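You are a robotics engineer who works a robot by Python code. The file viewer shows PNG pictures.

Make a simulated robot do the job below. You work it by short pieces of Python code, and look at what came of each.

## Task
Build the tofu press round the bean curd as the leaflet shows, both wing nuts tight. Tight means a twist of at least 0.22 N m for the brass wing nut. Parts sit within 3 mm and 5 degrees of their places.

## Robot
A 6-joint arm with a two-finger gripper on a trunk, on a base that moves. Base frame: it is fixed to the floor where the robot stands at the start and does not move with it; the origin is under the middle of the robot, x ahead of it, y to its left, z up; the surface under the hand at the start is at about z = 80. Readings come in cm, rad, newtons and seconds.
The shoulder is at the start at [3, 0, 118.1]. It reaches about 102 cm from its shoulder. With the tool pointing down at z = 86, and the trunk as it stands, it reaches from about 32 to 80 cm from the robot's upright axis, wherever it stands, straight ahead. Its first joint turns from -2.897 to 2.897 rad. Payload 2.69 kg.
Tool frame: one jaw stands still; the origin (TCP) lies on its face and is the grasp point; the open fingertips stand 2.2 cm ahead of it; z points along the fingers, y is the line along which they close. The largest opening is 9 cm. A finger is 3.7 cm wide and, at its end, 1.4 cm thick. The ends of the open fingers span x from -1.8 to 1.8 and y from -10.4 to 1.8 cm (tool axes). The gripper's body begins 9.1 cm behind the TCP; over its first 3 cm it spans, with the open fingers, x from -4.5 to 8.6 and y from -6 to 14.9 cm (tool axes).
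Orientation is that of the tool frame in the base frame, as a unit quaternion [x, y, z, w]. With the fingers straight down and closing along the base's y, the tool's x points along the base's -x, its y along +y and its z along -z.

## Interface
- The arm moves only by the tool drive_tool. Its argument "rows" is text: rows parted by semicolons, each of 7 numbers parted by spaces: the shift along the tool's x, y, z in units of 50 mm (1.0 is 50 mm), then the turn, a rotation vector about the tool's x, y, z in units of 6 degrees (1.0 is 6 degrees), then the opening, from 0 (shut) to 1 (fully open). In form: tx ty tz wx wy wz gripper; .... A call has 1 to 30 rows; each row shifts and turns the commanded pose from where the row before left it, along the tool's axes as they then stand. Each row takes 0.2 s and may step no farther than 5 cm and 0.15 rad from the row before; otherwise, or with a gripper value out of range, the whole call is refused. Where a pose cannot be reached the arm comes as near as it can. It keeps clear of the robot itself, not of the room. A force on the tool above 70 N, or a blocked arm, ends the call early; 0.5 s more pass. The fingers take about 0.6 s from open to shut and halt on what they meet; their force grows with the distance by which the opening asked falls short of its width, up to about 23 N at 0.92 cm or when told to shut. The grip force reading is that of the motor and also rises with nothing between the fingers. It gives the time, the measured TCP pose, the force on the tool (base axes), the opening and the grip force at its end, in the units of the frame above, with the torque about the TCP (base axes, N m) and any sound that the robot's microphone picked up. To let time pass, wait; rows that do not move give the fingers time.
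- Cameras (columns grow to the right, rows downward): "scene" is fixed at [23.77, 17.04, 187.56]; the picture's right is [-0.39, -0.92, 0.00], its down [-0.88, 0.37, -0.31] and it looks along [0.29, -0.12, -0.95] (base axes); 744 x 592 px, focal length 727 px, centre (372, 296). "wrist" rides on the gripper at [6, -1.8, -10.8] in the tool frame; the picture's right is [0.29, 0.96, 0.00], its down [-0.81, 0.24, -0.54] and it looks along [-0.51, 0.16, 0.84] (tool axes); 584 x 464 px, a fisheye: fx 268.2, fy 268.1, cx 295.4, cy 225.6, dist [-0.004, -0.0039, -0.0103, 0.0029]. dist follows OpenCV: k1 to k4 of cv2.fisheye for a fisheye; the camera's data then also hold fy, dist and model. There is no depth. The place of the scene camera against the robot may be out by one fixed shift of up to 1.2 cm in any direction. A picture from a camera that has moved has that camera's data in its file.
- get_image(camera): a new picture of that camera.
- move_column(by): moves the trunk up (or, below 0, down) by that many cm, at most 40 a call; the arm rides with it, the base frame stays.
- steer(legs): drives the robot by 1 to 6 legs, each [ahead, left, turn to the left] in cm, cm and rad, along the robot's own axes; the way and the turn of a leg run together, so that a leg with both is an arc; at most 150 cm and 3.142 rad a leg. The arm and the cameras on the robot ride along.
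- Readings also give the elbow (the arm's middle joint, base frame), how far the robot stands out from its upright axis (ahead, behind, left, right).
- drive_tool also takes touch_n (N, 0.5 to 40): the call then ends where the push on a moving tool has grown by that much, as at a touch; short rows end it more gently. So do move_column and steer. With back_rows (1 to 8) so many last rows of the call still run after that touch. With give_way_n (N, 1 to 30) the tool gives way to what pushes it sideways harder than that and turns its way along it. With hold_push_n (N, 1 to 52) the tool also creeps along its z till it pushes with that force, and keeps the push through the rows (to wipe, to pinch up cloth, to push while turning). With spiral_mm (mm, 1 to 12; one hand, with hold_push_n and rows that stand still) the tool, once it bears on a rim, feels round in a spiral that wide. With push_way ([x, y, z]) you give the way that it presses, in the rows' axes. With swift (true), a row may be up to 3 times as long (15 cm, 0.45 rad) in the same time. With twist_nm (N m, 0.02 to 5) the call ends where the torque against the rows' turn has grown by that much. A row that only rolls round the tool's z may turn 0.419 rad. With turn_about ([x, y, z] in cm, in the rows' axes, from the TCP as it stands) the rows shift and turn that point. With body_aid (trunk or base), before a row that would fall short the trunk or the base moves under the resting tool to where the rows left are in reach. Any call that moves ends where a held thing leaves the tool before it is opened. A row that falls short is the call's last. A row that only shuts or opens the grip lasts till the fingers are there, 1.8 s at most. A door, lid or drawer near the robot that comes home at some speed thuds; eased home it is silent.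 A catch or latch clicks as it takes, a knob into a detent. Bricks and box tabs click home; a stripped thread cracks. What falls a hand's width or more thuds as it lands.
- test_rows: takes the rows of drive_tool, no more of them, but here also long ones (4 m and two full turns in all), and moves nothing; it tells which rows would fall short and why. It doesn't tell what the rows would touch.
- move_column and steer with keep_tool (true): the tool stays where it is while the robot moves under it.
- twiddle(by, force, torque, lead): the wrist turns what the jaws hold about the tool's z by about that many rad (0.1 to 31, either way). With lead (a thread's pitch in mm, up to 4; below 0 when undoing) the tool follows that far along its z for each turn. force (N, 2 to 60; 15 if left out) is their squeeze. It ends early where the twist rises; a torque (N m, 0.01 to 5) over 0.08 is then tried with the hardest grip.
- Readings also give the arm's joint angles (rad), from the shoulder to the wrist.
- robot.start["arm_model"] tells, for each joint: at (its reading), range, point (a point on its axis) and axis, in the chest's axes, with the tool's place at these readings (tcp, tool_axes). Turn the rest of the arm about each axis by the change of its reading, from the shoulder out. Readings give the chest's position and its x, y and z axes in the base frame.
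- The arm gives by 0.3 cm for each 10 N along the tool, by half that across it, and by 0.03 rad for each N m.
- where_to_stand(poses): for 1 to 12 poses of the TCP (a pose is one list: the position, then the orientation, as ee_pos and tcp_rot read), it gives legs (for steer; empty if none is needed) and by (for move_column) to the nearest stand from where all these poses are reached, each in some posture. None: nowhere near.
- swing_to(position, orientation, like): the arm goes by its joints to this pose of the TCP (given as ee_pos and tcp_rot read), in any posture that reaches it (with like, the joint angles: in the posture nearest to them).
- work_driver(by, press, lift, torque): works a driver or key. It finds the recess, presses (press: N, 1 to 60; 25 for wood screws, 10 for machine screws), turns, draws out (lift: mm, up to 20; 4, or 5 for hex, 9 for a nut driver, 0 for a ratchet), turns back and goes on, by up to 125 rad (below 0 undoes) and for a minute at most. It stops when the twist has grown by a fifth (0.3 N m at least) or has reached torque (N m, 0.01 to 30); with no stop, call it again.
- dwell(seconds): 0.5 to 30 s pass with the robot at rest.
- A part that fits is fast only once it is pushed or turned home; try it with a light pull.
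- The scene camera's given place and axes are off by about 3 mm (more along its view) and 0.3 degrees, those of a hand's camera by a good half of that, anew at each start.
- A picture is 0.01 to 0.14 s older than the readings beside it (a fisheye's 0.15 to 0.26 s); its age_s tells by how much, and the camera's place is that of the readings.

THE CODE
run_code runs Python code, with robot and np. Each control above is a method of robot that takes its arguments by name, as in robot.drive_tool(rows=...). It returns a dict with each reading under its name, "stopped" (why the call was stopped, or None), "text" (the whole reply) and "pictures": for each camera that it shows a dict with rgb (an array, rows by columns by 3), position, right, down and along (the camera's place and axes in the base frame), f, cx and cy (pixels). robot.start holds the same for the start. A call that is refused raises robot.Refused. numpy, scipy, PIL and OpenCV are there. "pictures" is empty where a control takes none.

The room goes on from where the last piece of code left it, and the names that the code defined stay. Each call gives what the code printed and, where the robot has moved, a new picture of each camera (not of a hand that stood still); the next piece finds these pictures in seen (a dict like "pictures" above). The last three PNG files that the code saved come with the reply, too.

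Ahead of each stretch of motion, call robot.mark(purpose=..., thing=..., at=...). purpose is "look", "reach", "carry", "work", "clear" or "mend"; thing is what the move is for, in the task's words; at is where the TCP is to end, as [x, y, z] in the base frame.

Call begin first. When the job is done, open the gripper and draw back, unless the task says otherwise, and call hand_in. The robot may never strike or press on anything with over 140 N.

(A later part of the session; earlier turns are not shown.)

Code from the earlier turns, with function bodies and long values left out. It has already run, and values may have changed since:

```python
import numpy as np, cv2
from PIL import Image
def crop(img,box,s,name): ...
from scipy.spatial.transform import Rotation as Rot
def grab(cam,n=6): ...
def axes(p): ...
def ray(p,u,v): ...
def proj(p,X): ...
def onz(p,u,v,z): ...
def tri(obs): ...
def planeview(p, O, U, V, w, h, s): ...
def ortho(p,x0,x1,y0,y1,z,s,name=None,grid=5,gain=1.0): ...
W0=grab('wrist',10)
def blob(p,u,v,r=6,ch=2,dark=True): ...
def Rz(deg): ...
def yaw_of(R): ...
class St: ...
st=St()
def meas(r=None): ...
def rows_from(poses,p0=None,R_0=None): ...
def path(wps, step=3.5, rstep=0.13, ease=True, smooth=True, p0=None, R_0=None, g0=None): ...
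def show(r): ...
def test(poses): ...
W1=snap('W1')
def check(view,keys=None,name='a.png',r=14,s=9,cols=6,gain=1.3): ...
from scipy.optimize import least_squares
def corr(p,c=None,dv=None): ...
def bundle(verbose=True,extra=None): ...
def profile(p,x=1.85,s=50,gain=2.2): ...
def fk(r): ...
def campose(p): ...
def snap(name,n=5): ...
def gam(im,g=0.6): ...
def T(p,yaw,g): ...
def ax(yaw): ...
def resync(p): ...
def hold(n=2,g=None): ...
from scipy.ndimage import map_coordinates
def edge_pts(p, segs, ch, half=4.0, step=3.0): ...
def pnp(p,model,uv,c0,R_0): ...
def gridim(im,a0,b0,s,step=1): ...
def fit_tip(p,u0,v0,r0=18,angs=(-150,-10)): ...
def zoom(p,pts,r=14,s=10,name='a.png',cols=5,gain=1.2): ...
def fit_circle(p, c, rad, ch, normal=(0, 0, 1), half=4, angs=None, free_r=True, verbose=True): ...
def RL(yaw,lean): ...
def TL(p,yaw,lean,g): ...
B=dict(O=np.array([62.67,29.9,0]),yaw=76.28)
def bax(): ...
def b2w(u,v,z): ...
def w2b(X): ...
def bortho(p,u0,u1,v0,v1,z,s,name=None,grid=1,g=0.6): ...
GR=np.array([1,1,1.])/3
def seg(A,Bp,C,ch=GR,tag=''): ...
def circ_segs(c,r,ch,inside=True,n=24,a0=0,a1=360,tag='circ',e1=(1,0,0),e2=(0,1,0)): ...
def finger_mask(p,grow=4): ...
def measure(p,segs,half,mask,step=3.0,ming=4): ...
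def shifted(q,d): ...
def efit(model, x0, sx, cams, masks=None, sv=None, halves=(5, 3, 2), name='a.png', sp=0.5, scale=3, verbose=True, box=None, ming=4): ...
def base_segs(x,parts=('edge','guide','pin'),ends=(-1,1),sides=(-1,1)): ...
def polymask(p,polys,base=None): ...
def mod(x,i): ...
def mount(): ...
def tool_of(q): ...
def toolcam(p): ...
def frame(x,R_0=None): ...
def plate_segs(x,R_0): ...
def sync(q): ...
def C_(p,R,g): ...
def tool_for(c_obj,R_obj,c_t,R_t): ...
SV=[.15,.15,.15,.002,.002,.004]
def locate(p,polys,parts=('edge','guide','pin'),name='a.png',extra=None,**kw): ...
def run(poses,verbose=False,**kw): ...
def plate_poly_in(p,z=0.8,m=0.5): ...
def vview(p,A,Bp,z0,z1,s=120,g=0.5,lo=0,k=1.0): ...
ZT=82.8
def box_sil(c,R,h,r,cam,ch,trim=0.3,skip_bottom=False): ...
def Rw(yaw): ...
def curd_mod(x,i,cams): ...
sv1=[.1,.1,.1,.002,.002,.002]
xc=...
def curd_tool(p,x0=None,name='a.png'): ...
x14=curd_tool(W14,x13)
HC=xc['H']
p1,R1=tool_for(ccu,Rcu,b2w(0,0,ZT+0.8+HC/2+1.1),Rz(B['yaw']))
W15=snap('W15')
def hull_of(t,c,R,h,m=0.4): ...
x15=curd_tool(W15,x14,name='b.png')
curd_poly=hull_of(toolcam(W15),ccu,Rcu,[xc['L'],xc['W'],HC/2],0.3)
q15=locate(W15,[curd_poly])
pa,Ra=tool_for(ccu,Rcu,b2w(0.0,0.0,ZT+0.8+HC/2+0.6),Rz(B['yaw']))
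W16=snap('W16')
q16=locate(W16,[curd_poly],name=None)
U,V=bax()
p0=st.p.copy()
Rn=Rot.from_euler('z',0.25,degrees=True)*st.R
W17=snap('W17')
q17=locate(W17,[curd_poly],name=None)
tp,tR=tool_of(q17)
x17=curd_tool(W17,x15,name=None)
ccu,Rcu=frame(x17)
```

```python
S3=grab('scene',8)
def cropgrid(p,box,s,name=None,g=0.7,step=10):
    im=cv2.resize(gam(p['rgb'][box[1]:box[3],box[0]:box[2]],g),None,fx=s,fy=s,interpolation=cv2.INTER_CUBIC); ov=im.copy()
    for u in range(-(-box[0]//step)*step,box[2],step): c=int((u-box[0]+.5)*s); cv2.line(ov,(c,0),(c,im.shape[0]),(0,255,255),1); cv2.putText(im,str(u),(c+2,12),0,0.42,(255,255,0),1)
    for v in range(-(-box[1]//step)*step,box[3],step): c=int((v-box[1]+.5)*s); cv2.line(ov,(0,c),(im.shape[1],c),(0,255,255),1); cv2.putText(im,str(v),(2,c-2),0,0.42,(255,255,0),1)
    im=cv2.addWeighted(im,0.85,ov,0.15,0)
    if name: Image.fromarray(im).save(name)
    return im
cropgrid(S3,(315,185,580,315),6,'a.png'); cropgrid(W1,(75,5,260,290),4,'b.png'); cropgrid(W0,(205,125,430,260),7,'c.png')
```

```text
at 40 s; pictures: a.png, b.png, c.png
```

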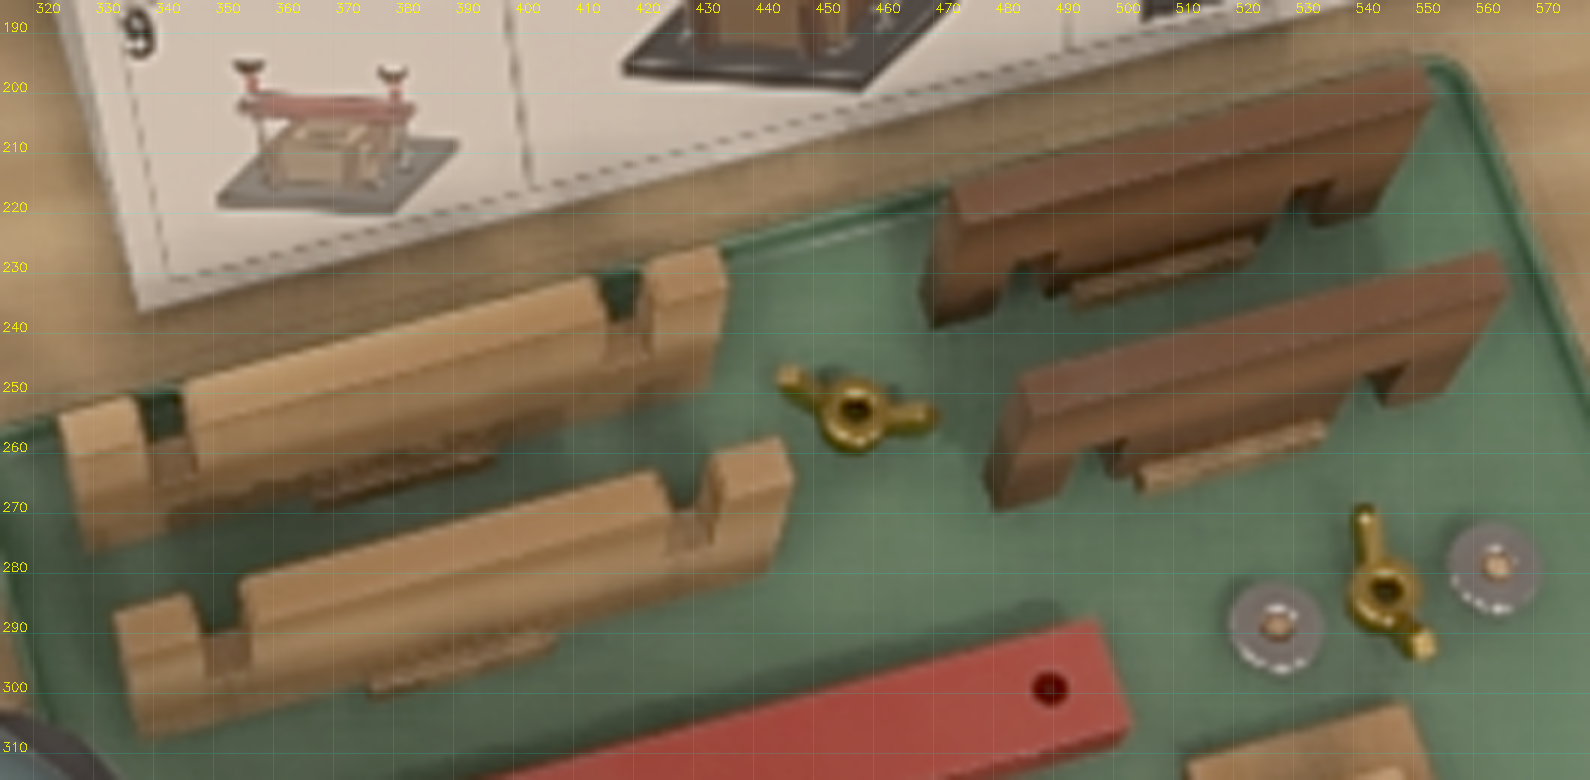

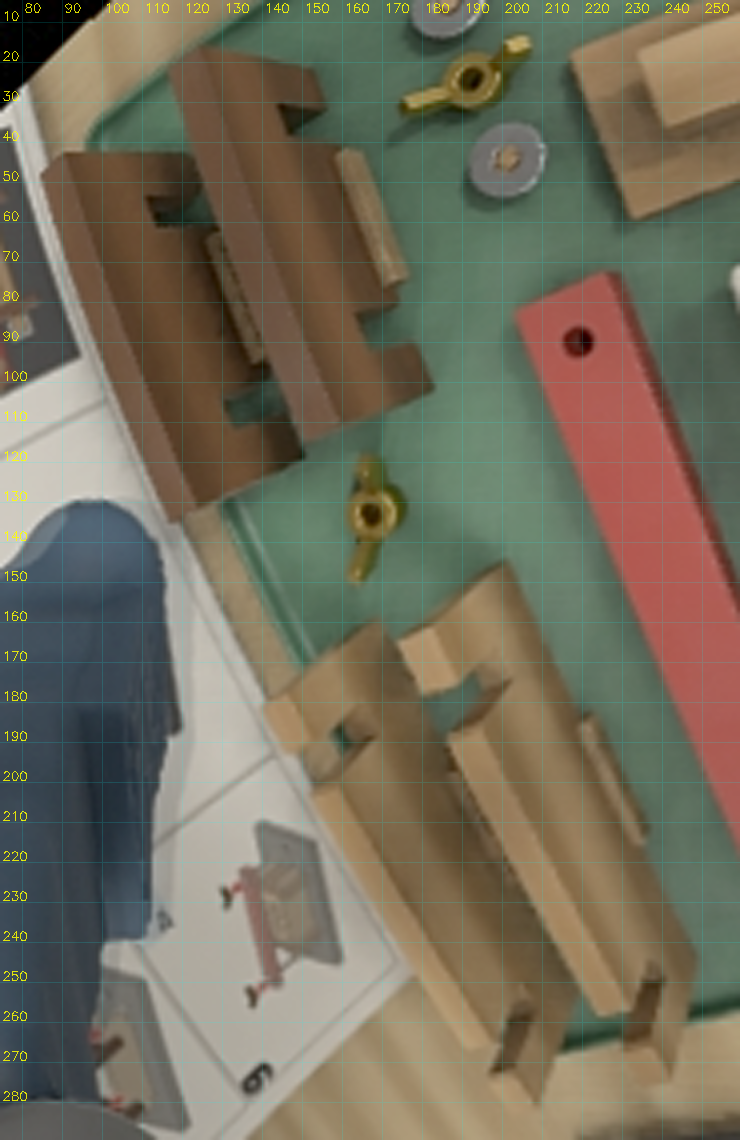

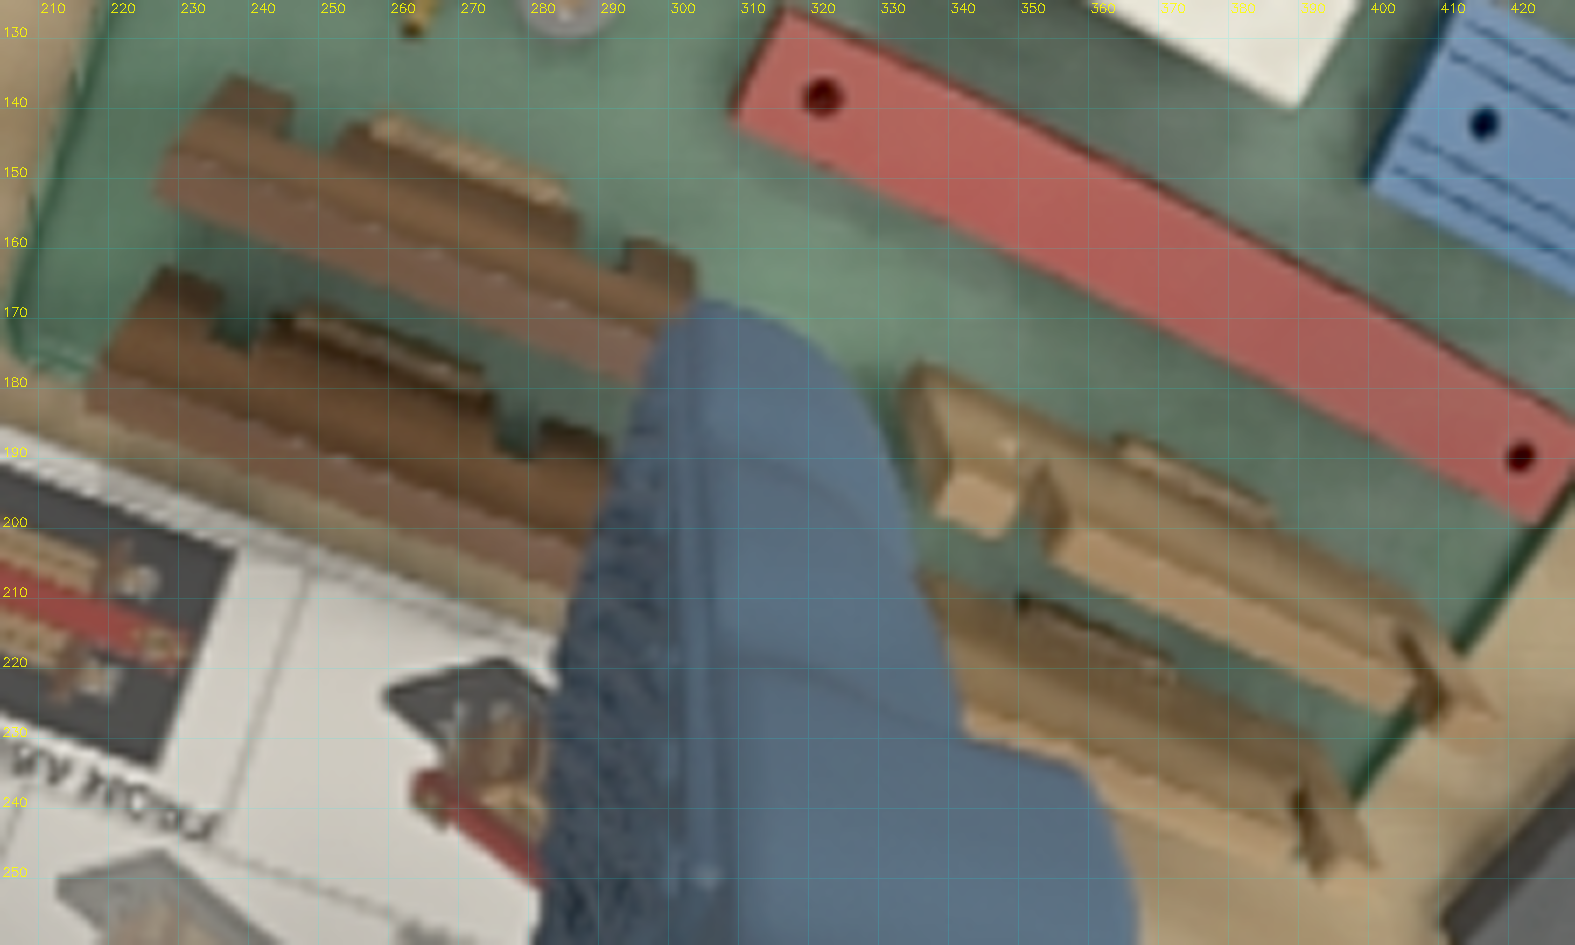

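```python
def occluded(X,cam,boxes):
    for (c,Rm,h) in boxes:
        o=Rm.T@(X-c); d=Rm.T@(cam-X); d=np.where(np.abs(d)<1e-9,1e-9,d); hh=np.array(h)-0.02
        t1=(-hh-o)/d; t2=(hh-o)/d; a=np.minimum(t1,t2).max(); b=np.maximum(t1,t2).min()
        if a<b and b>0 and a<1: return True
    return False
def measure(p,segs,half,mask,step=3.0,ming=4,boxes=()):
    out=[]; H,W=p['rgb'].shape[:2]; ss=np.arange(-half-.5,half+.51,.25); cache={}
    for i,(A,Bp,C,ch,tag) in enumerate(segs):
        key=tuple(ch); free=tag=='any'
        if not free and not np.any(ch): continue
        if key not in cache: cache[key]=p['f32']@ch
        g=cache[key]; n=max(1,int(np.linalg.norm(proj(p,A)-proj(p,Bp))/step))
        for t in (np.arange(n)+.5)/n:
            X=A+(Bp-A)*t; u=proj(p,X)
            if not(2<u[0]<W-3 and 2<u[1]<H-3) or mask[int(u[1]+.5),int(u[0]+.5)]: continue
            if len(boxes) and occluded(X,p['position'],boxes): continue
            e=(Bp-A)/np.linalg.norm(Bp-A); d=proj(p,X+e*1e-3)-u; d/=np.linalg.norm(d); nn=np.array([-d[1],d[0]])
            if not free:
                w_=C-X; w_=w_-e*(w_@e)
                if (proj(p,X+w_*1e-3)-u)@nn<0: nn=-nn
            offs=np.array((-1,0,1) if np.linalg.norm(Bp-A)>0.01 else (0,))[:,None]
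            co=[u[1]+ss*nn[1]+offs*d[1],u[0]+ss*nn[0]+offs*d[0]]
            if free:
                pr=np.stack([map_coordinates(p['f32'][...,c_],co,order=1,mode='nearest').mean(0) for c_ in range(3)],1); gr=np.linalg.norm(pr[4:]-pr[:-4],axis=1)
            else:
                pr=map_coordinates(g,co,order=1,mode='nearest').mean(0); gr=pr[4:]-pr[:-4]
            k=(gr*np.exp(-0.5*(ss[2:-2]/half)**2)).argmax()
            if gr[k]<ming or k==0 or k==len(gr)-1: continue
            wv=np.clip(gr-0.5*gr[k],0,None)*(np.abs(np.arange(len(gr))-k)<=5); so=(wv*ss[2:-2]).sum()/wv.sum()
            out.append((i,t,*(u+so*nn),*nn))
    return np.array(out).reshape(-1,6)
def efit(model,x0,sx,cams,masks=None,sv=None,halves=(5,3,2),name='a.png',sp=0.5,verbose=True,box=None,ming=4,occl=None):
    keys=list(sx); x=dict(x0); nv=len(cams); sv=sv or [None]*nv; fv=[i for i in range(nv) if sv[i] is not None]
    masks=masks or [finger_mask(c) for c in cams]
    z=np.r_[[x0[k] for k in keys],np.zeros(6*len(fv))]; z0=z.copy(); sg=np.r_[[sx[k] for k in keys],np.ravel([sv[i] for i in fv])]
    def un(z):
        x=dict(x0); x.update(zip(keys,z)); cs=list(cams)
        for j,i in enumerate(fv): cs[i]=shifted(cams[i],z[len(keys)+6*j:len(keys)+6*j+6])
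        return x,cs
    for half in halves:
        x,cs=un(z); M=[measure(cs[i],model(x,i),half,masks[i],ming=ming,boxes=occl(x,i) if occl else ()) for i in range(nv)]
        cache={}
        def res(z):
            x,cs=un(z); out=[]; key=z[:len(keys)].tobytes()
            if key not in cache:
                L_=[]
                for i in range(nv):
                    S=model(x,i); A=np.array([s_[0] for s_ in S]); Bp=np.array([s_[1] for s_ in S]); ii=M[i][:,0].astype(int)
                    L_.append(A[ii]+(Bp[ii]-A[ii])*M[i][:,1:2])
                cache[key]=L_
            for i in range(nv):
                if len(M[i]): out.append(((proj(cs[i],cache[key][i])-M[i][:,2:4])*M[i][:,4:6]).sum(1))
            return np.concatenate(out)
        def f(dz):
            zz=z0+dz*sg; e=res(zz)/sp; return np.r_[np.sign(e)*np.sqrt(np.log1p(e*e)),dz]
        sol=least_squares(f,(z-z0)/sg,diff_step=None,max_nfev=25,ftol=1e-4); z=z0+sol.x*sg
    x,cs=un(z); sd=np.sqrt(np.diag(np.linalg.pinv(sol.jac.T@sol.jac)))*sg; e=res(z)
    if verbose:
        print(' '.join('%s=%.3f(%.3f)'%(k,x[k],sd[j]) for j,k in enumerate(keys)),'| n',[len(m) for m in M],'med res %.2f'%np.median(np.abs(e)))
        for j,i in enumerate(fv): print('  view',i,'dp',z[len(keys)+6*j:][:3].round(3),'dr',z[len(keys)+6*j+3:][:3].round(4),'sd',sd[len(keys)+6*j:][:3].round(3))
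    if name:
        tiles=[]
        for i in range(nv):
            S=model(x,i); H,W=cams[i]['rgb'].shape[:2]; P=M[i][:,2:4] if len(M[i]) else np.array([[0,0],[W,H]])
            bx=box or (max(0,int(P[:,0].min())-15),max(0,int(P[:,1].min())-15),min(W,int(P[:,0].max())+15),min(H,int(P[:,1].max())+15))
            sc_=min(900/(bx[3]-bx[1]),1700/nv/(bx[2]-bx[0]),8)
            im=cv2.resize(gam(cams[i]['rgb'][bx[1]:bx[3],bx[0]:bx[2]]),None,fx=sc_,fy=sc_,interpolation=cv2.INTER_CUBIC)
            tr=lambda u:np.int32(((u-bx[:2]+.5)*sc_-.5)*8); used=set(M[i][:,0].astype(int))
            for j,s_ in enumerate(S):
                if j in used: cv2.polylines(im,[tr(proj(cs[i],s_[0]+(s_[1]-s_[0])*np.linspace(0,1,12)[:,None]))],False,(255,0,0),1,cv2.LINE_AA,3)
            for m in M[i]: cv2.circle(im,tuple(int(a) for a in tr(m[2:4])),10,(0,255,0),-1,cv2.LINE_AA,3)
            tiles.append(im)
        hh=max(t.shape[0] for t in tiles)
        Image.fromarray(np.hstack([np.pad(t,((0,hh-t.shape[0]),(0,4),(0,0))) for t in tiles])).save(name)
    return x,cs
def wall_geom(c,Rm,L,Tk,H,sp_,sw,sd,top):
    # local: a along, b across, h up ; c = bottom centre
    z0,z1=(H-sd,H) if top else (0,sd); e,f=(H,H-sd) if top else (0,sd); o=0 if top else H
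    out=[(-L,o),(-L,e),(-sp_-sw,e),(-sp_-sw,f),(-sp_+sw,f),(-sp_+sw,e),(sp_-sw,e),(sp_-sw,f),(sp_+sw,f),(sp_+sw,e),(L,e),(L,o)]
    P=lambda a,b,h:c+Rm@np.array([a,b,h]); S=[]
    def add(A,Bp,tr=0.15):
        d=Bp-A; d=d/np.linalg.norm(d)*tr; S.append((A+d,Bp-d,A,GR,'any'))
    for k in range(12):
        (a0,h0),(a1,h1)=out[k],out[(k+1)%12]
        for b in(-Tk,Tk): add(P(a0,b,h0),P(a1,b,h1))
        add(P(a0,-Tk,h0),P(a0,Tk,h0))
    w0,w1=(0,H-sd) if top else (sd,H)
    bx=[(P(0,0,(w0+w1)/2),Rm,[L,Tk,(w1-w0)/2]),(P(0,0,H/2),Rm,[sp_-sw,Tk,H/2])]+[(P(s_*(L+sp_+sw)/2,0,H/2),Rm,[(L-sp_-sw)/2,Tk,H/2]) for s_ in(-1,1)]
    return S,bx
def Rmz(d): a=np.radians(d); return np.array([[np.cos(a),-np.sin(a),0],[np.sin(a),np.cos(a),0],[0,0,1]])
Sc=corr(S3); c1=corr(W1)
for nme,o in dict(L1a=((446.7,264),(182.5,161)),L1b=((336,293),(238,264)),L1c=((441.5,280),(201,144.5)),S1a=((565.5,233.5),(125,16)),S1b=((485.5,254),(159.5,110)),S1c=((481.5,269.5),(183,101.5)),S2b=((474.5,222),(124,131))).items():
    print(nme,*tri([(Sc,*o[0]),(c1,*o[1])]))
for nme,pts in dict(L1=[(333.5,286.5),(444.5,257.3),(336,293),(446.7,264)],L2=[(324.3,253.5),(433.5,225.3)],S1=[(483.5,247),(563.5,226.5)],S2=[(472.3,215.5),(551,195.3)]).items():
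    print(nme,[onz(Sc,*p,87.2).round(2) for p in pts])
```

```text
L1a [55.07273272 -8.8997989  87.30769499] [array([-0.1,  0.6]), array([-0.8,  0.1])]
L1b [58.12616255  7.64284118 85.03547271] [array([-0. , -0.1]), array([0.1, 0. ])]
L1c [55.17793384 -8.83969559 80.27691719] [array([ 0.1, -0. ]), array([-0. ,  0.1])]
S1a [ 52.59737652 -27.4161248   87.32673259] [array([0. , 0.1]), array([-0.2,  0.1])]
S1b [ 54.53330453 -15.15497331  86.64762724] [array([ 0.1, -0.1]), array([0.1, 0.2])]
S1c [ 53.96894281 -15.06529512  81.26288617] [array([0. , 0.4]), array([-0.6,  0.2])]
S2b [ 59.77148641 -15.78577032  86.99837551] [array([ 0.1, -0.1]), array([0.1, 0.2])]
L1 [array([58.47,  7.79, 87.2 ]), array([56.28, -9.12, 87.2 ]), array([57.4 ,  7.83, 87.2 ]), array([55.18, -8.98, 87.2 ])]
L2 [array([63.82,  7.09, 87.2 ]), array([61.63, -9.77, 87.2 ])]
S1 [array([ 55.5 , -15.18,  87.2 ]), array([ 53.78, -27.74,  87.2 ])]
S2 [array([ 60.8 , -15.86,  87.2 ]), array([ 59.14, -28.4 ,  87.2 ])]
at 40 s; pictures: none, as the robot has not moved
```

```python
xwl=dict(z0=80.25,H=7.0,T=0.6,LL=8.5,Lp=6.0,Lw=0.7,Ld=3.5,SL=6.3,Sp=3.8,Sw=0.7,Sd=3.5,
  L1x=56.8,L1y=-0.6,L1a=82.6,L2x=62.15,L2y=-1.27,L2a=82.6,S1x=54.05,S1y=-21.35,S1a=82.3,S2x=59.35,S2y=-22.05,S2a=82.5)
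def tray_walls(x,which):
    S=[];Bx=[]
    for n in which:
        k=n[0]; s_,b_=wall_geom(np.array([x[n+'x'],x[n+'y'],x['z0']]),Rmz(x[n+'a']),x[k+'L'],x['T'],x['H'],x[k+'p'],x[k+'w'],x[k+'d'],k=='L')
        S+=s_;Bx+=b_
        for sd_ in(-1,1): Bx.append((np.array([x[n+'x'],x[n+'y'],x['z0']+0.6])+Rmz(x[n+'a'])@[0,sd_*1.0,0],Rmz(x[n+'a']),[2.7,0.45,0.8]))
    return S,Bx
allw=['L1','L2','S1','S2']
sxw={k:(1.0 if k[-1]=='a' else 0.2) for k in xwl}; sxw['z0']=0.08
cams=[Sc,corr(W1),corr(W0)]
xwl,cs_=efit(lambda x,i:tray_walls(x,allw)[0],xwl,sxw,cams,sv=[None,sv1,sv1],halves=(3,2,1.5),ming=8,occl=lambda x,i:tray_walls(x,allw)[1])
```

```text
z0=80.272(0.064) H=6.982(0.024) T=0.602(0.003) LL=8.509(0.012) Lp=6.007(0.010) Lw=0.655(0.009) Ld=3.542(0.043) SL=6.304(0.013) Sp=3.809(0.013) Sw=0.660(0.012) Sd=3.556(0.043) L1x=56.742(0.020) L1y=-0.583(0.015) L1a=82.702(0.061) L2x=62.109(0.024) L2y=-1.261(0.016) L2a=82.682(0.076) S1x=54.081(0.019) S1y=-21.464(0.029) S1a=82.736(0.087) S2x=59.447(0.024) S2y=-22.142(0.030) S2a=82.768(0.102) | n [412, 538, 258] med res 0.13
  view 1 dp [-0.009 -0.068 -0.029] dr [-0.0009 -0.0011  0.0003] sd [0.041 0.049 0.053]
  view 2 dp [0.03  0.065 0.008] dr [-0.      0.0003  0.0014] sd [0.058 0.066 0.06 ]
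at 40 s; pictures: a.png
```

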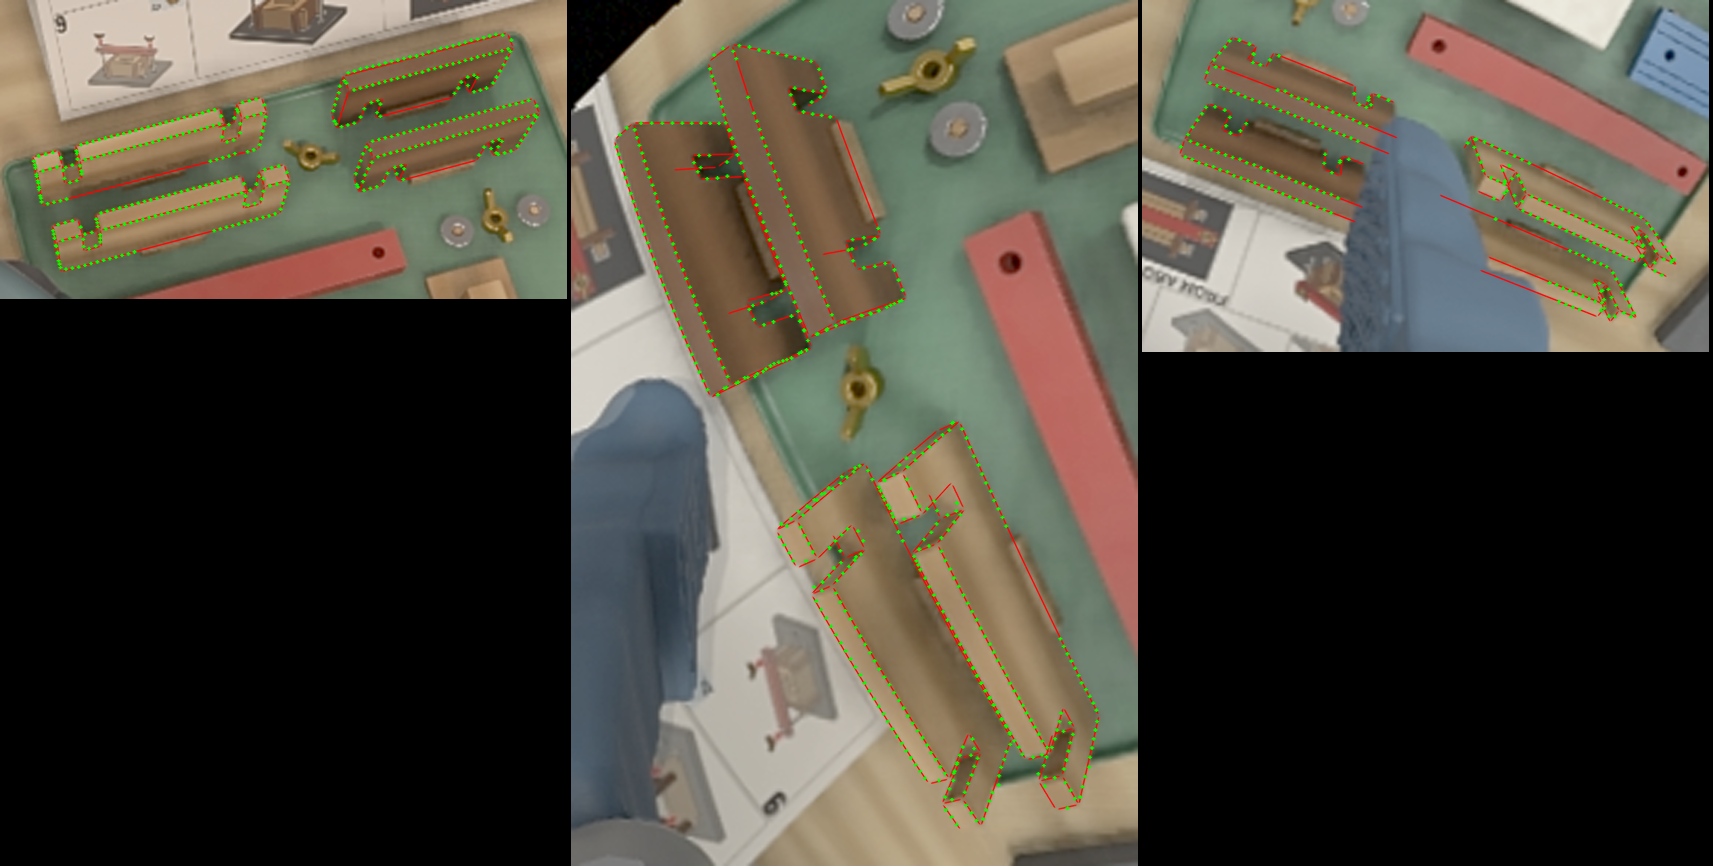

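```python
robot.mark(purpose='clear',thing='bean curd',at=[59.3,30.7,92])
p0=st.p.copy(); Rr=st.R
r=run([(p0+[0,0,-0.05],Rr,0.66),(p0-0.05*V,Rr,0.73),(p0-0.3*V+[0,0,0.1],Rr,0.77)]+path([(p0-0.4*V+[0,0,2],Rr,0.78),(p0-0.6*V+[0,0,6.0],Rr,0.78)],step=2,p0=p0-0.3*V+[0,0,0.1],g0=0.77))
W18=snap('W18')
q=corr(W18); cp=hull_of(q,b2w(0,0,ZT+.8+HC/2),Rw(B['yaw']),[5.1,2.9,HC/2],0.4)
q18=locate(W18,[cp],name=None)
xc2=dict(xc); xc2.update(cx=B['O'][0],cy=B['O'][1],z0=ZT+.8,yaw=B['yaw'])
xc2,_=efit(lambda x,i:curd_mod(x,i,[q18]),xc2,dict(cx=.2,cy=.2,yaw=1,H=.1),[q18],halves=(5,3,2),ming=10)
print('curd',w2b([xc2['cx'],xc2['cy'],0]),xc2['yaw']-B['yaw'],'top',xc2['z0']+xc2['H'])
```

```text
t 41.7 pos [59.34 30.58 92.34] yaw 76.60 lean [-0.0069  0.0022] err [-0.03 -0.08 -0.04] F [-1.5, 0.3, 0.3] T [0.01, 0.02, 0.01] w 6.94 ff 0.0 stop None
    joints allow a turn about the tool's z of [3.84, -2.094]
W18 cam-tcp [59.51 30.69 92.17] yaw 76.39 lean [-0.0056  0.0009] -cmd [ 0.14  0.03 -0.21] -ee [ 0.17  0.11 -0.17]
 | n [219] med res 0.07
  view 0 dp [-0.132 -0.034 -0.375] dr [ 0.0017 -0.0003  0.0032] sd [0.028 0.022 0.01 ]
tool [59.36 30.68 91.8 ] in base [-0.  -3.4 91.8] yaw 76.58 -cmd [-0.01  0.01 -0.58]
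cx=62.640(0.004) cy=29.854(0.007) yaw=76.512(0.078) H=4.560(0.013) | n [131] med res 0.10
curd [-0.01336836 -0.01970607  0.        ] 0.3925140246376344 top 88.1603469188658
at 42 s; pictures: scene, wrist, a.png
```

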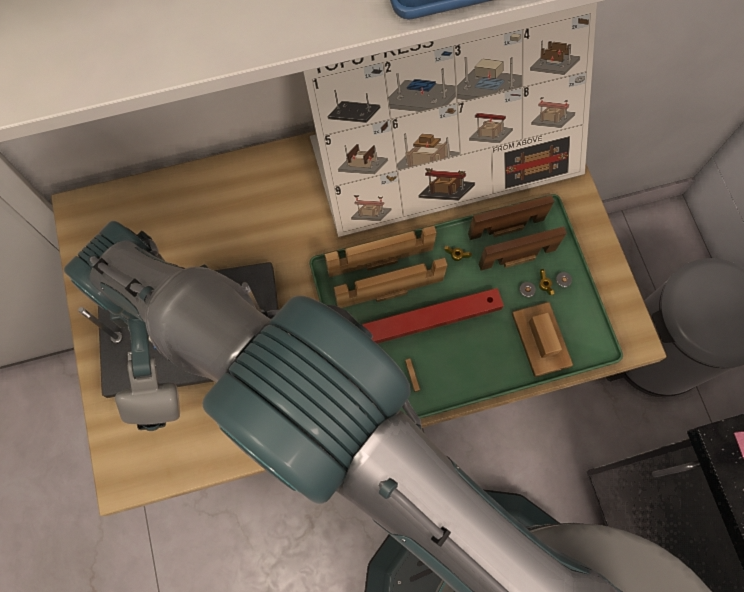

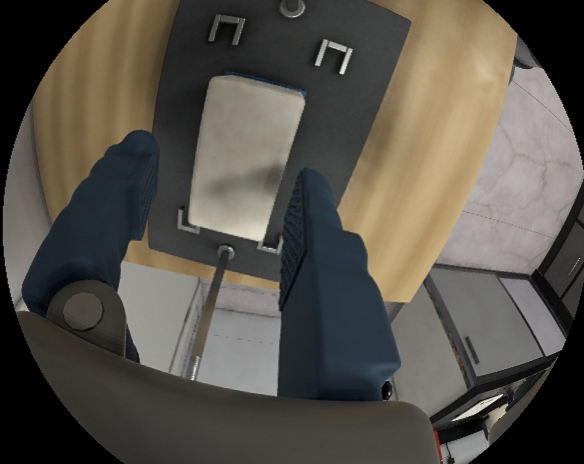

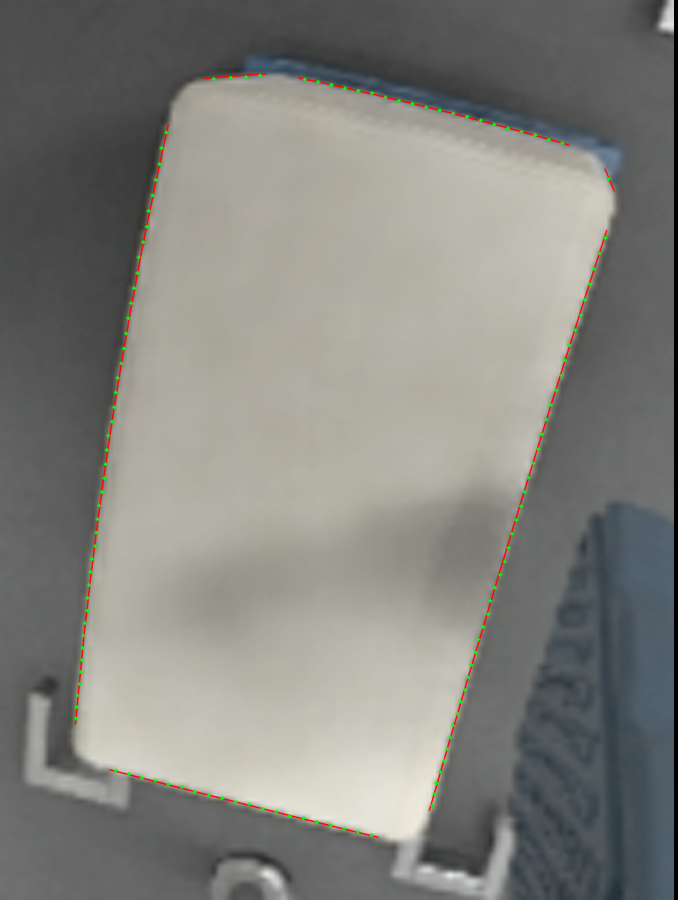

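```python
def wall_c(n): return np.array([xwl[n+'x'],xwl[n+'y'],xwl['z0']])
ZW=xwl['z0']+7.0
st.d=np.array([-0.1,0.05,-0.1]); st.dR=Rot.identity()
yW=82.7; ex,ey=ax(yW); gW=wall_c('L2')+ey*0.82
robot.mark(purpose='reach',thing='long wall (first)',at=[float(gW[0]),float(gW[1]),87.45])
r=run(path([C_([52.5,30.5,93],Rz(77),0.45),C_([50.0,18,93],Rz(79),0.28),C_([57,3.5,92.5],Rz(82),0.28),C_([gW[0],gW[1],90.6],Rz(yW),0.28)],step=3.6))
W19=snap('W19')
def loc_tray(p,which,name='a.png',others=None):
    _,cs=efit(lambda x,i:tray_walls(x,which)[0],xwl,{},[corr(p)],sv=[SV],halves=(7,4,2),ming=8,occl=lambda x,i:tray_walls(x,others or which)[1],name=name)
    tp,tR=tool_of(cs[0]); print('tool',tp.round(2),'yaw %.2f'%yaw_of(tR),'-cmd',(tp-st.p).round(2)); return cs[0]
q19=loc_tray(W19,allw); tp,tR=tool_of(q19); print('wall top in tool',tR.inv().apply(wall_c('L2')+[0,0,7]-tp))
```

```text
t 45.3 pos [61.31 -1.15 90.81] yaw 82.46 lean [-0.0026  0.003 ] err [-0.09  0.06  0.11] F [-0.7, -0.4, 0.1] T [0.0, -0.01, -0.01] w 2.58 ff 0.0 stop None
    joints allow a turn about the tool's z of [4.363, -1.396]
W19 cam-tcp [61.32 -1.15 90.67] yaw 82.43 lean [-0.0024  0.0039] -cmd [-0.08  0.05 -0.03] -ee [ 0.01 -0.   -0.14]
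 | n [404] med res 0.22
  view 0 dp [ 0.171 -0.143 -0.18 ] dr [0.0015 0.0004 0.0015] sd [0.014 0.02  0.011]
tool [61.48 -1.28 90.5 ] yaw 82.51 -cmd [ 0.08 -0.07 -0.2 ]
wall top in tool [-0.08588399 -0.63465799  3.22326331]
at 45 s; pictures: scene, wrist, a.png
```

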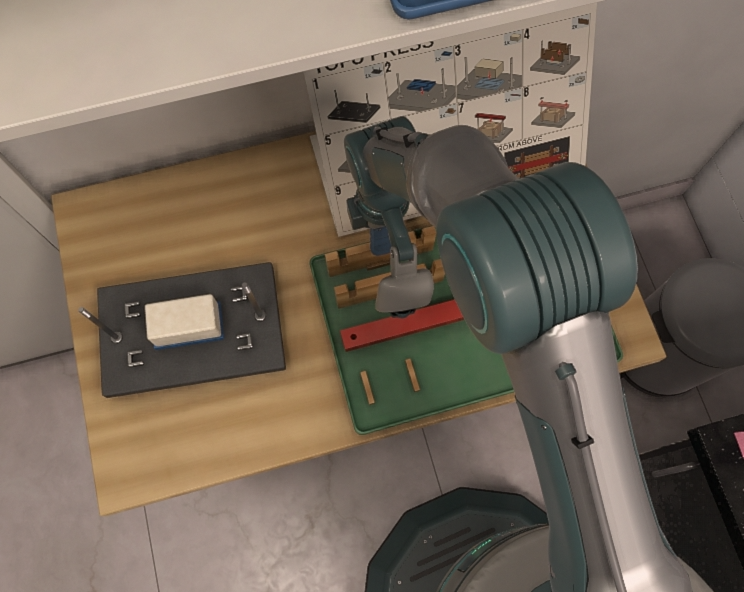

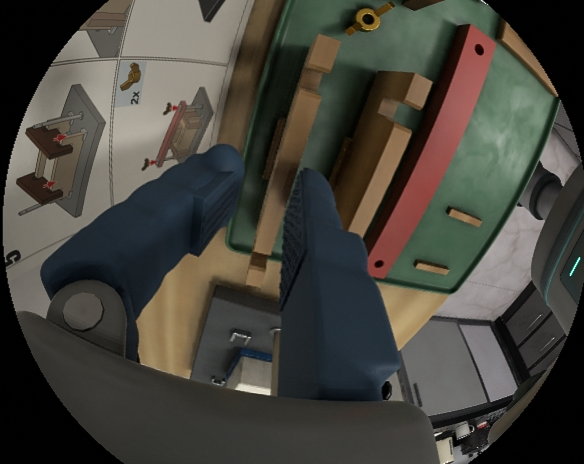

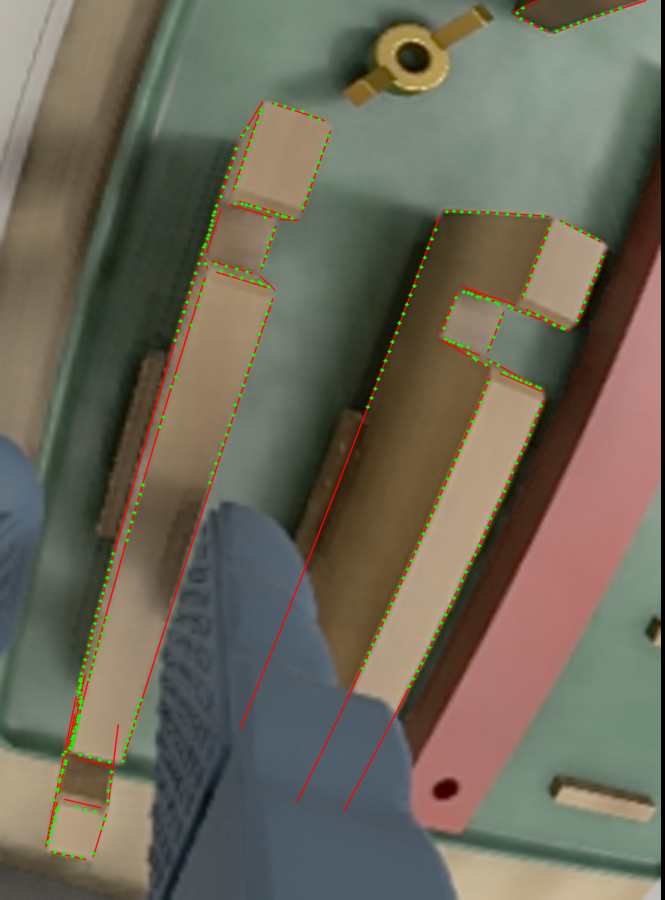

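```python
sync(q19)
r=run(path([C_([gW[0],gW[1],89.9],Rz(yW),0.28),C_([gW[0],gW[1],ZW+0.15],Rz(yW),0.27)],step=1.2),touch_n=6)
W20=snap('W20')
q20=loc_tray(W20,allw); tp,tR=tool_of(q20); print('wall top in tool',tR.inv().apply(wall_c('L2')+[0,0,7]-tp))
d_,a_,C0=fit_tip(W20,222,163,angs=(-150,-30))
for xc_ in(1.1,1.25): D=(xc_-C0[0])/d_[0]; print(C0+D*d_,D*np.sin(a_))
```

```text
t 47.2 pos [61.02 -1.   87.49] yaw 83.03 lean [ 0.007  -0.0018] err [-0.19  0.08 -0.14] F [-0.5, -0.1, -0.5] T [0.03, 0.03, 0.01] w 2.48 ff 0.0 stop None
    joints allow a turn about the tool's z of [4.363, -1.571]
W20 cam-tcp [61.15 -1.1  87.47] yaw 82.96 lean [ 0.0091 -0.0034] -cmd [-0.07 -0.02 -0.16] -ee [ 0.13 -0.1  -0.02]
 | n [496] med res 0.29
  view 0 dp [ 0.079  0.042 -0.213] dr [0.0024 0.0001 0.0004] sd [0.01  0.015 0.009]
tool [61.22 -1.03 87.27] yaw 82.98 -cmd [ 0.01  0.05 -0.35]
wall top in tool [ 0.11769697 -0.90718027  0.00837157]
2.48 [2.181238e+02 1.607164e+02 6.940000e-02] [-0.368  -0.1805  0.9121] 0.91
[ 1.1        -4.10454488  1.36027635] 0.9235735128073673
[ 1.25       -4.03095686  0.98845602] 0.8953109628597298
at 47 s; pictures: scene, wrist, a.png
```

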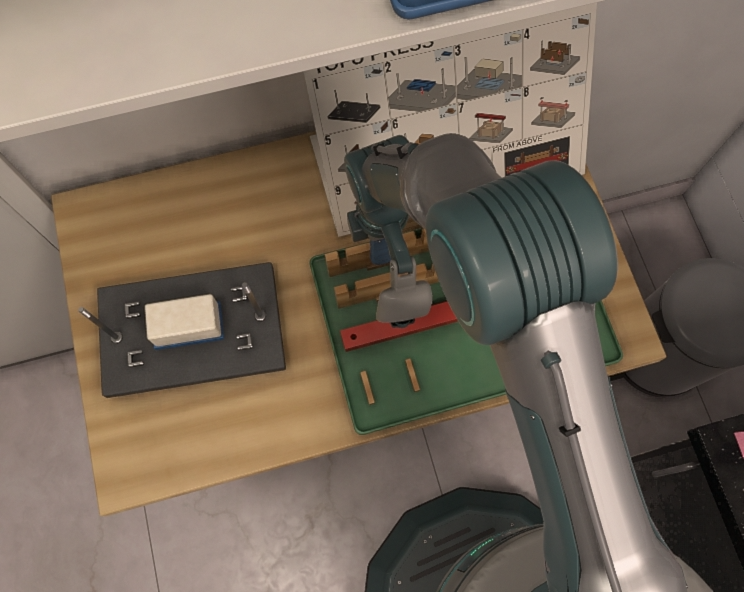

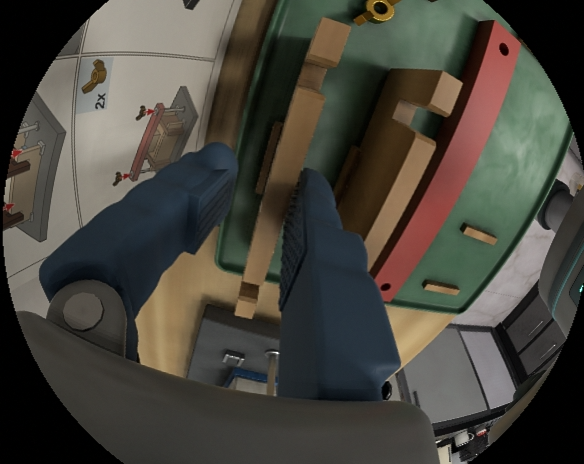

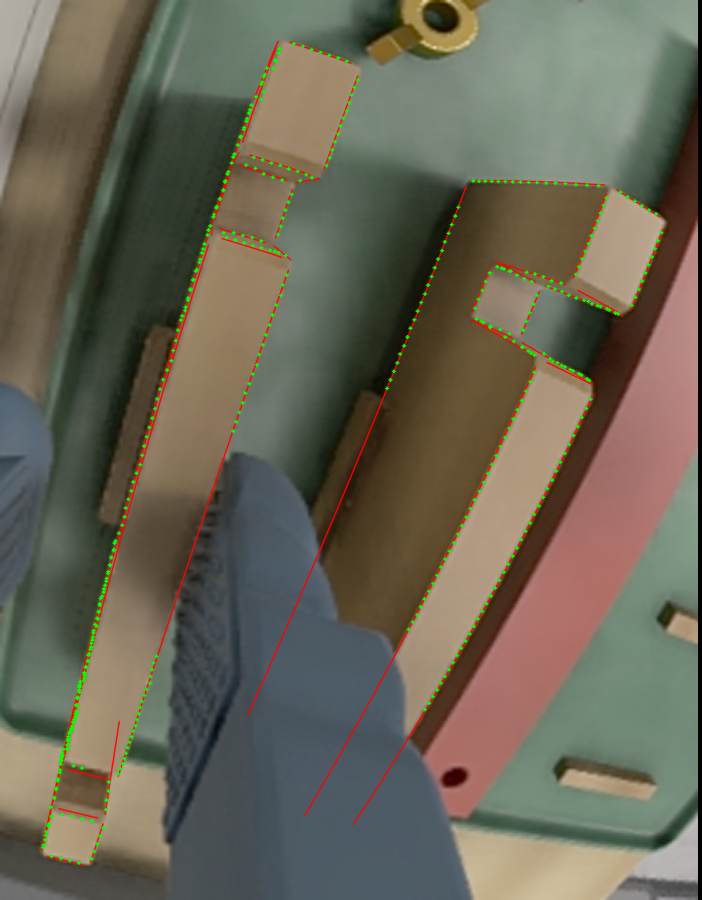

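```python
def settle(t=0.5):
    r=robot.dwell(seconds=t); st.last=r; show(r); return r
settle()
W20=snap('W20')
q20=loc_tray(W20,allw); tp,tR=tool_of(q20); print('wall top in tool',tR.inv().apply(wall_c('L2')+[0,0,7]-tp))
d_,a_,C0=fit_tip(W20,226,164,angs=(-150,-30))
for xc_ in(1.1,1.25): D=(xc_-C0[0])/d_[0]; print(C0+D*d_,D*np.sin(a_))
```

```text
t 47.7 pos [61.03 -1.01 87.5 ] yaw 83.03 lean [ 0.007  -0.0018] err [-0.18  0.07 -0.13] F [0.6, 0.1, 0.3] T [-0.01, 0.03, -0.03] w 2.48 ff 0.1 stop None
    mean force [-0.01, -0.01, 0.4]
W20 cam-tcp [61.16 -1.11 87.47] yaw 82.95 lean [ 0.0087 -0.0033] -cmd [-0.05 -0.03 -0.15] -ee [ 0.13 -0.1  -0.03]
 | n [495] med res 0.23
  view 0 dp [ 0.007  0.076 -0.18 ] dr [ 0.0016 -0.0027  0.0008] sd [0.009 0.015 0.008]
tool [61.19 -1.02 87.3 ] yaw 83.00 -cmd [-0.02  0.07 -0.33]
wall top in tool [ 0.13000972 -0.93746309  0.0381143 ]
2.48 [2.236991e+02 1.648206e+02 7.720000e-02] [-0.3786 -0.1569  0.9122] 0.28
[ 1.1        -3.73170724  1.01986979] 0.9982634676622438
[ 1.25       -3.66952854  0.65846634] 0.9677153080144576
at 48 s; pictures: scene, wrist, a.png
```

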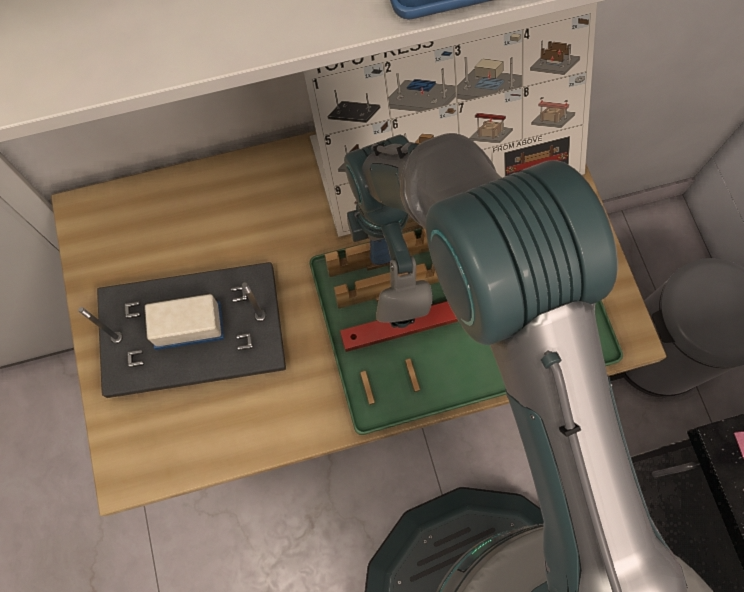

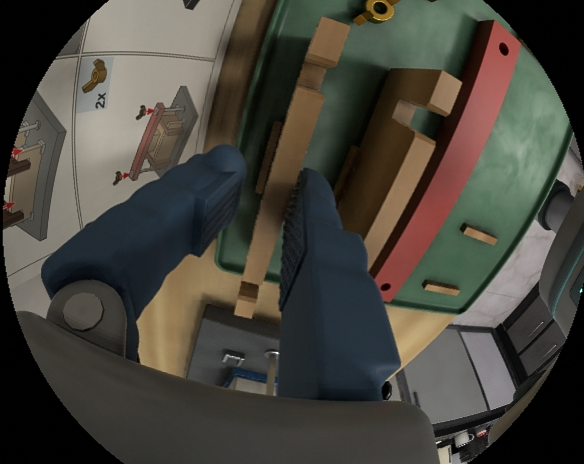

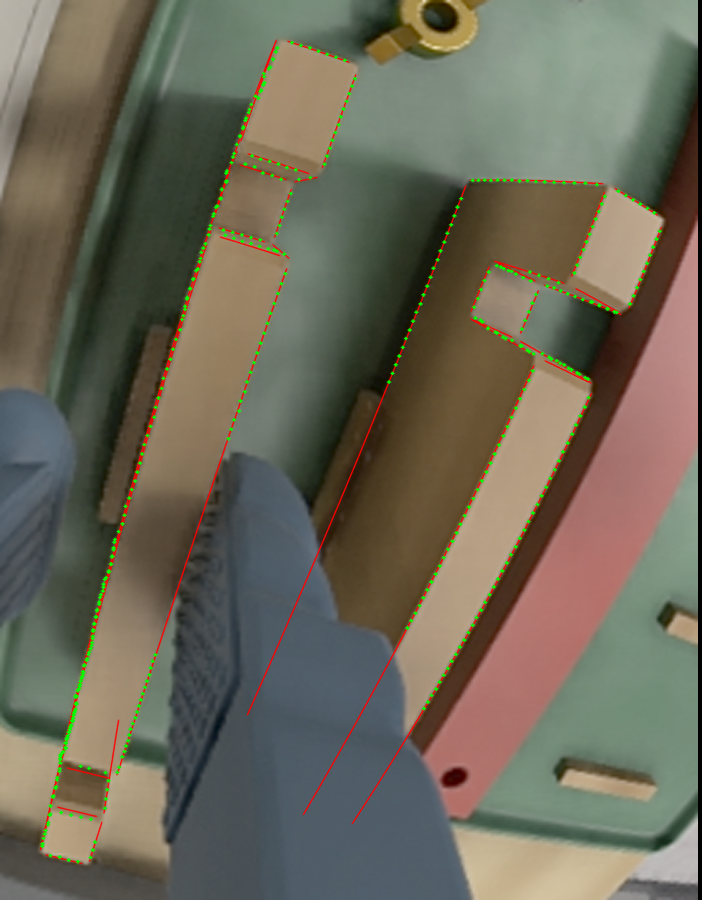

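```python
def wall_geom(c,Rm,L,Tk,H,sp_,sw,sd,top,cw=0.2,cd=0.25):
    e,f=(H,H-sd) if top else (0,sd); o=0 if top else H; m=e-cd if top else e+cd
    if not top: cw=CWS
    out=[(-L,o),(-L,e)]
    for s_ in(-sp_,sp_): out+=[(s_-sw-cw,e),(s_-sw,m),(s_-sw,f),(s_+sw,f),(s_+sw,m),(s_+sw+cw,e)]
    out+=[(L,e),(L,o)]; n=len(out)
    P=lambda a,b,h:c+Rm@np.array([a,b,h]); S=[]
    def add(A,Bp,tr=0.15):
        d=Bp-A; l=np.linalg.norm(d)
        if l>0.6: d=d/l*tr; S.append((A+d,Bp-d,A,GR,'any'))
    for k in range(n):
        (a0,h0),(a1,h1)=out[k],out[(k+1)%n]
        for b in(-Tk,Tk): add(P(a0,b,h0),P(a1,b,h1))
        add(P(a0,-Tk,h0),P(a0,Tk,h0))
    w0,w1=(0,H-sd) if top else (sd,H)
    bx=[(P(0,0,(w0+w1)/2),Rm,[L,Tk,(w1-w0)/2]),(P(0,0,H/2),Rm,[sp_-sw-cw/2,Tk,H/2])]+[(P(s_*(L+sp_+sw+cw/2)/2,0,H/2),Rm,[(L-sp_-sw-cw/2)/2,Tk,H/2]) for s_ in(-1,1)]
    return S,bx
CWS=0.2
_measure0=measure
def measure(p,segs,half,mask,step=3.0,ming=4,boxes=()):
    M=_measure0(p,segs,half,mask,step,ming,boxes)
    if len(M)<2 or not any(s_[4]=='any' for s_ in segs): return M
    ii=M[:,0].astype(int); A=np.array([s_[0] for s_ in segs]); Bp=np.array([s_[1] for s_ in segs]); u=proj(p,A[ii]+(Bp[ii]-A[ii])*M[:,1:2])
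    D=u[:,None]-u[None]; nn=M[:,4:6]; dn=np.abs((D*nn[:,None]).sum(-1)); dt=np.abs(D[...,0]*nn[:,None,1]-D[...,1]*nn[:,None,0])
    bad=((dn<2.2)&(dt<2)&(np.abs(nn@nn.T)>0.9)&(ii[:,None]!=ii[None])).any(1)&np.array([segs[i][4]=='any' for i in ii])
    return M[~bad]
def still(poses,n=2): return list(poses)+[poses[-1]]*n
p0=st.p.copy(); pg=p0-ey*0.15+[0,0,0.1]; Rr=Rot.from_euler('z',-0.2,degrees=True)*st.R
r=run([(pg,Rr,0.2),(pg,Rr,0.13),(pg,Rr,0.0),(pg,Rr,0.0)])
W21=snap('W21')
def wall_tool(p,k,x0=None,name='a.png',halves=(7,4,2),sr=0.02,occ=()):
    t=toolcam(p); x0=x0 or dict(cx=0,cy=-0.7,cz=0.15,rx=0,ry=0,rz=0)   # c = top centre, tool frame
    def g(x):
        c,R=frame(x); Rm=R.as_matrix()@np.diag([1,-1,-1.]); return wall_geom(c-Rm@[0,0,7.0],Rm,xwl[k+'L'],0.6,7.0,xwl[k+'p'],xwl[k+'w'],xwl[k+'d'],k=='L')
    x,_=efit(lambda x,i:g(x)[0],x0,dict(cx=.3,cy=.15,cz=.3,rx=sr,ry=sr,rz=sr),[t],halves=halves,ming=8,name=name,occl=lambda x,i:g(x)[1]+list(occ))
    return x
x21=wall_tool(W21,'L')
```

```text
t 48.8 pos [61.12 -1.14 87.6 ] yaw 82.46 lean [ 0.0041 -0.0017] err [-0.24 -0.04 -0.13] F [-0.5, -0.7, 1.0] T [0.05, 0.02, -0.01] w 1.12 ff 22.9 stop None
    mean force [-0.27, -0.2, 0.19]
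    joints allow a turn about the tool's z of [4.363, -1.571]
W21 cam-tcp [61.22 -1.04 87.55] yaw 82.48 lean [ 0.0027 -0.0018] -cmd [-0.14  0.07 -0.18] -ee [ 0.1   0.1  -0.05]
cx=0.131(0.006) cy=-0.679(0.004) cz=0.191(0.018) rx=0.018(0.001) ry=-0.010(0.003) rz=-0.000(0.001) | n [188] med res 0.24
at 49 s; pictures: scene, wrist, a.png
```

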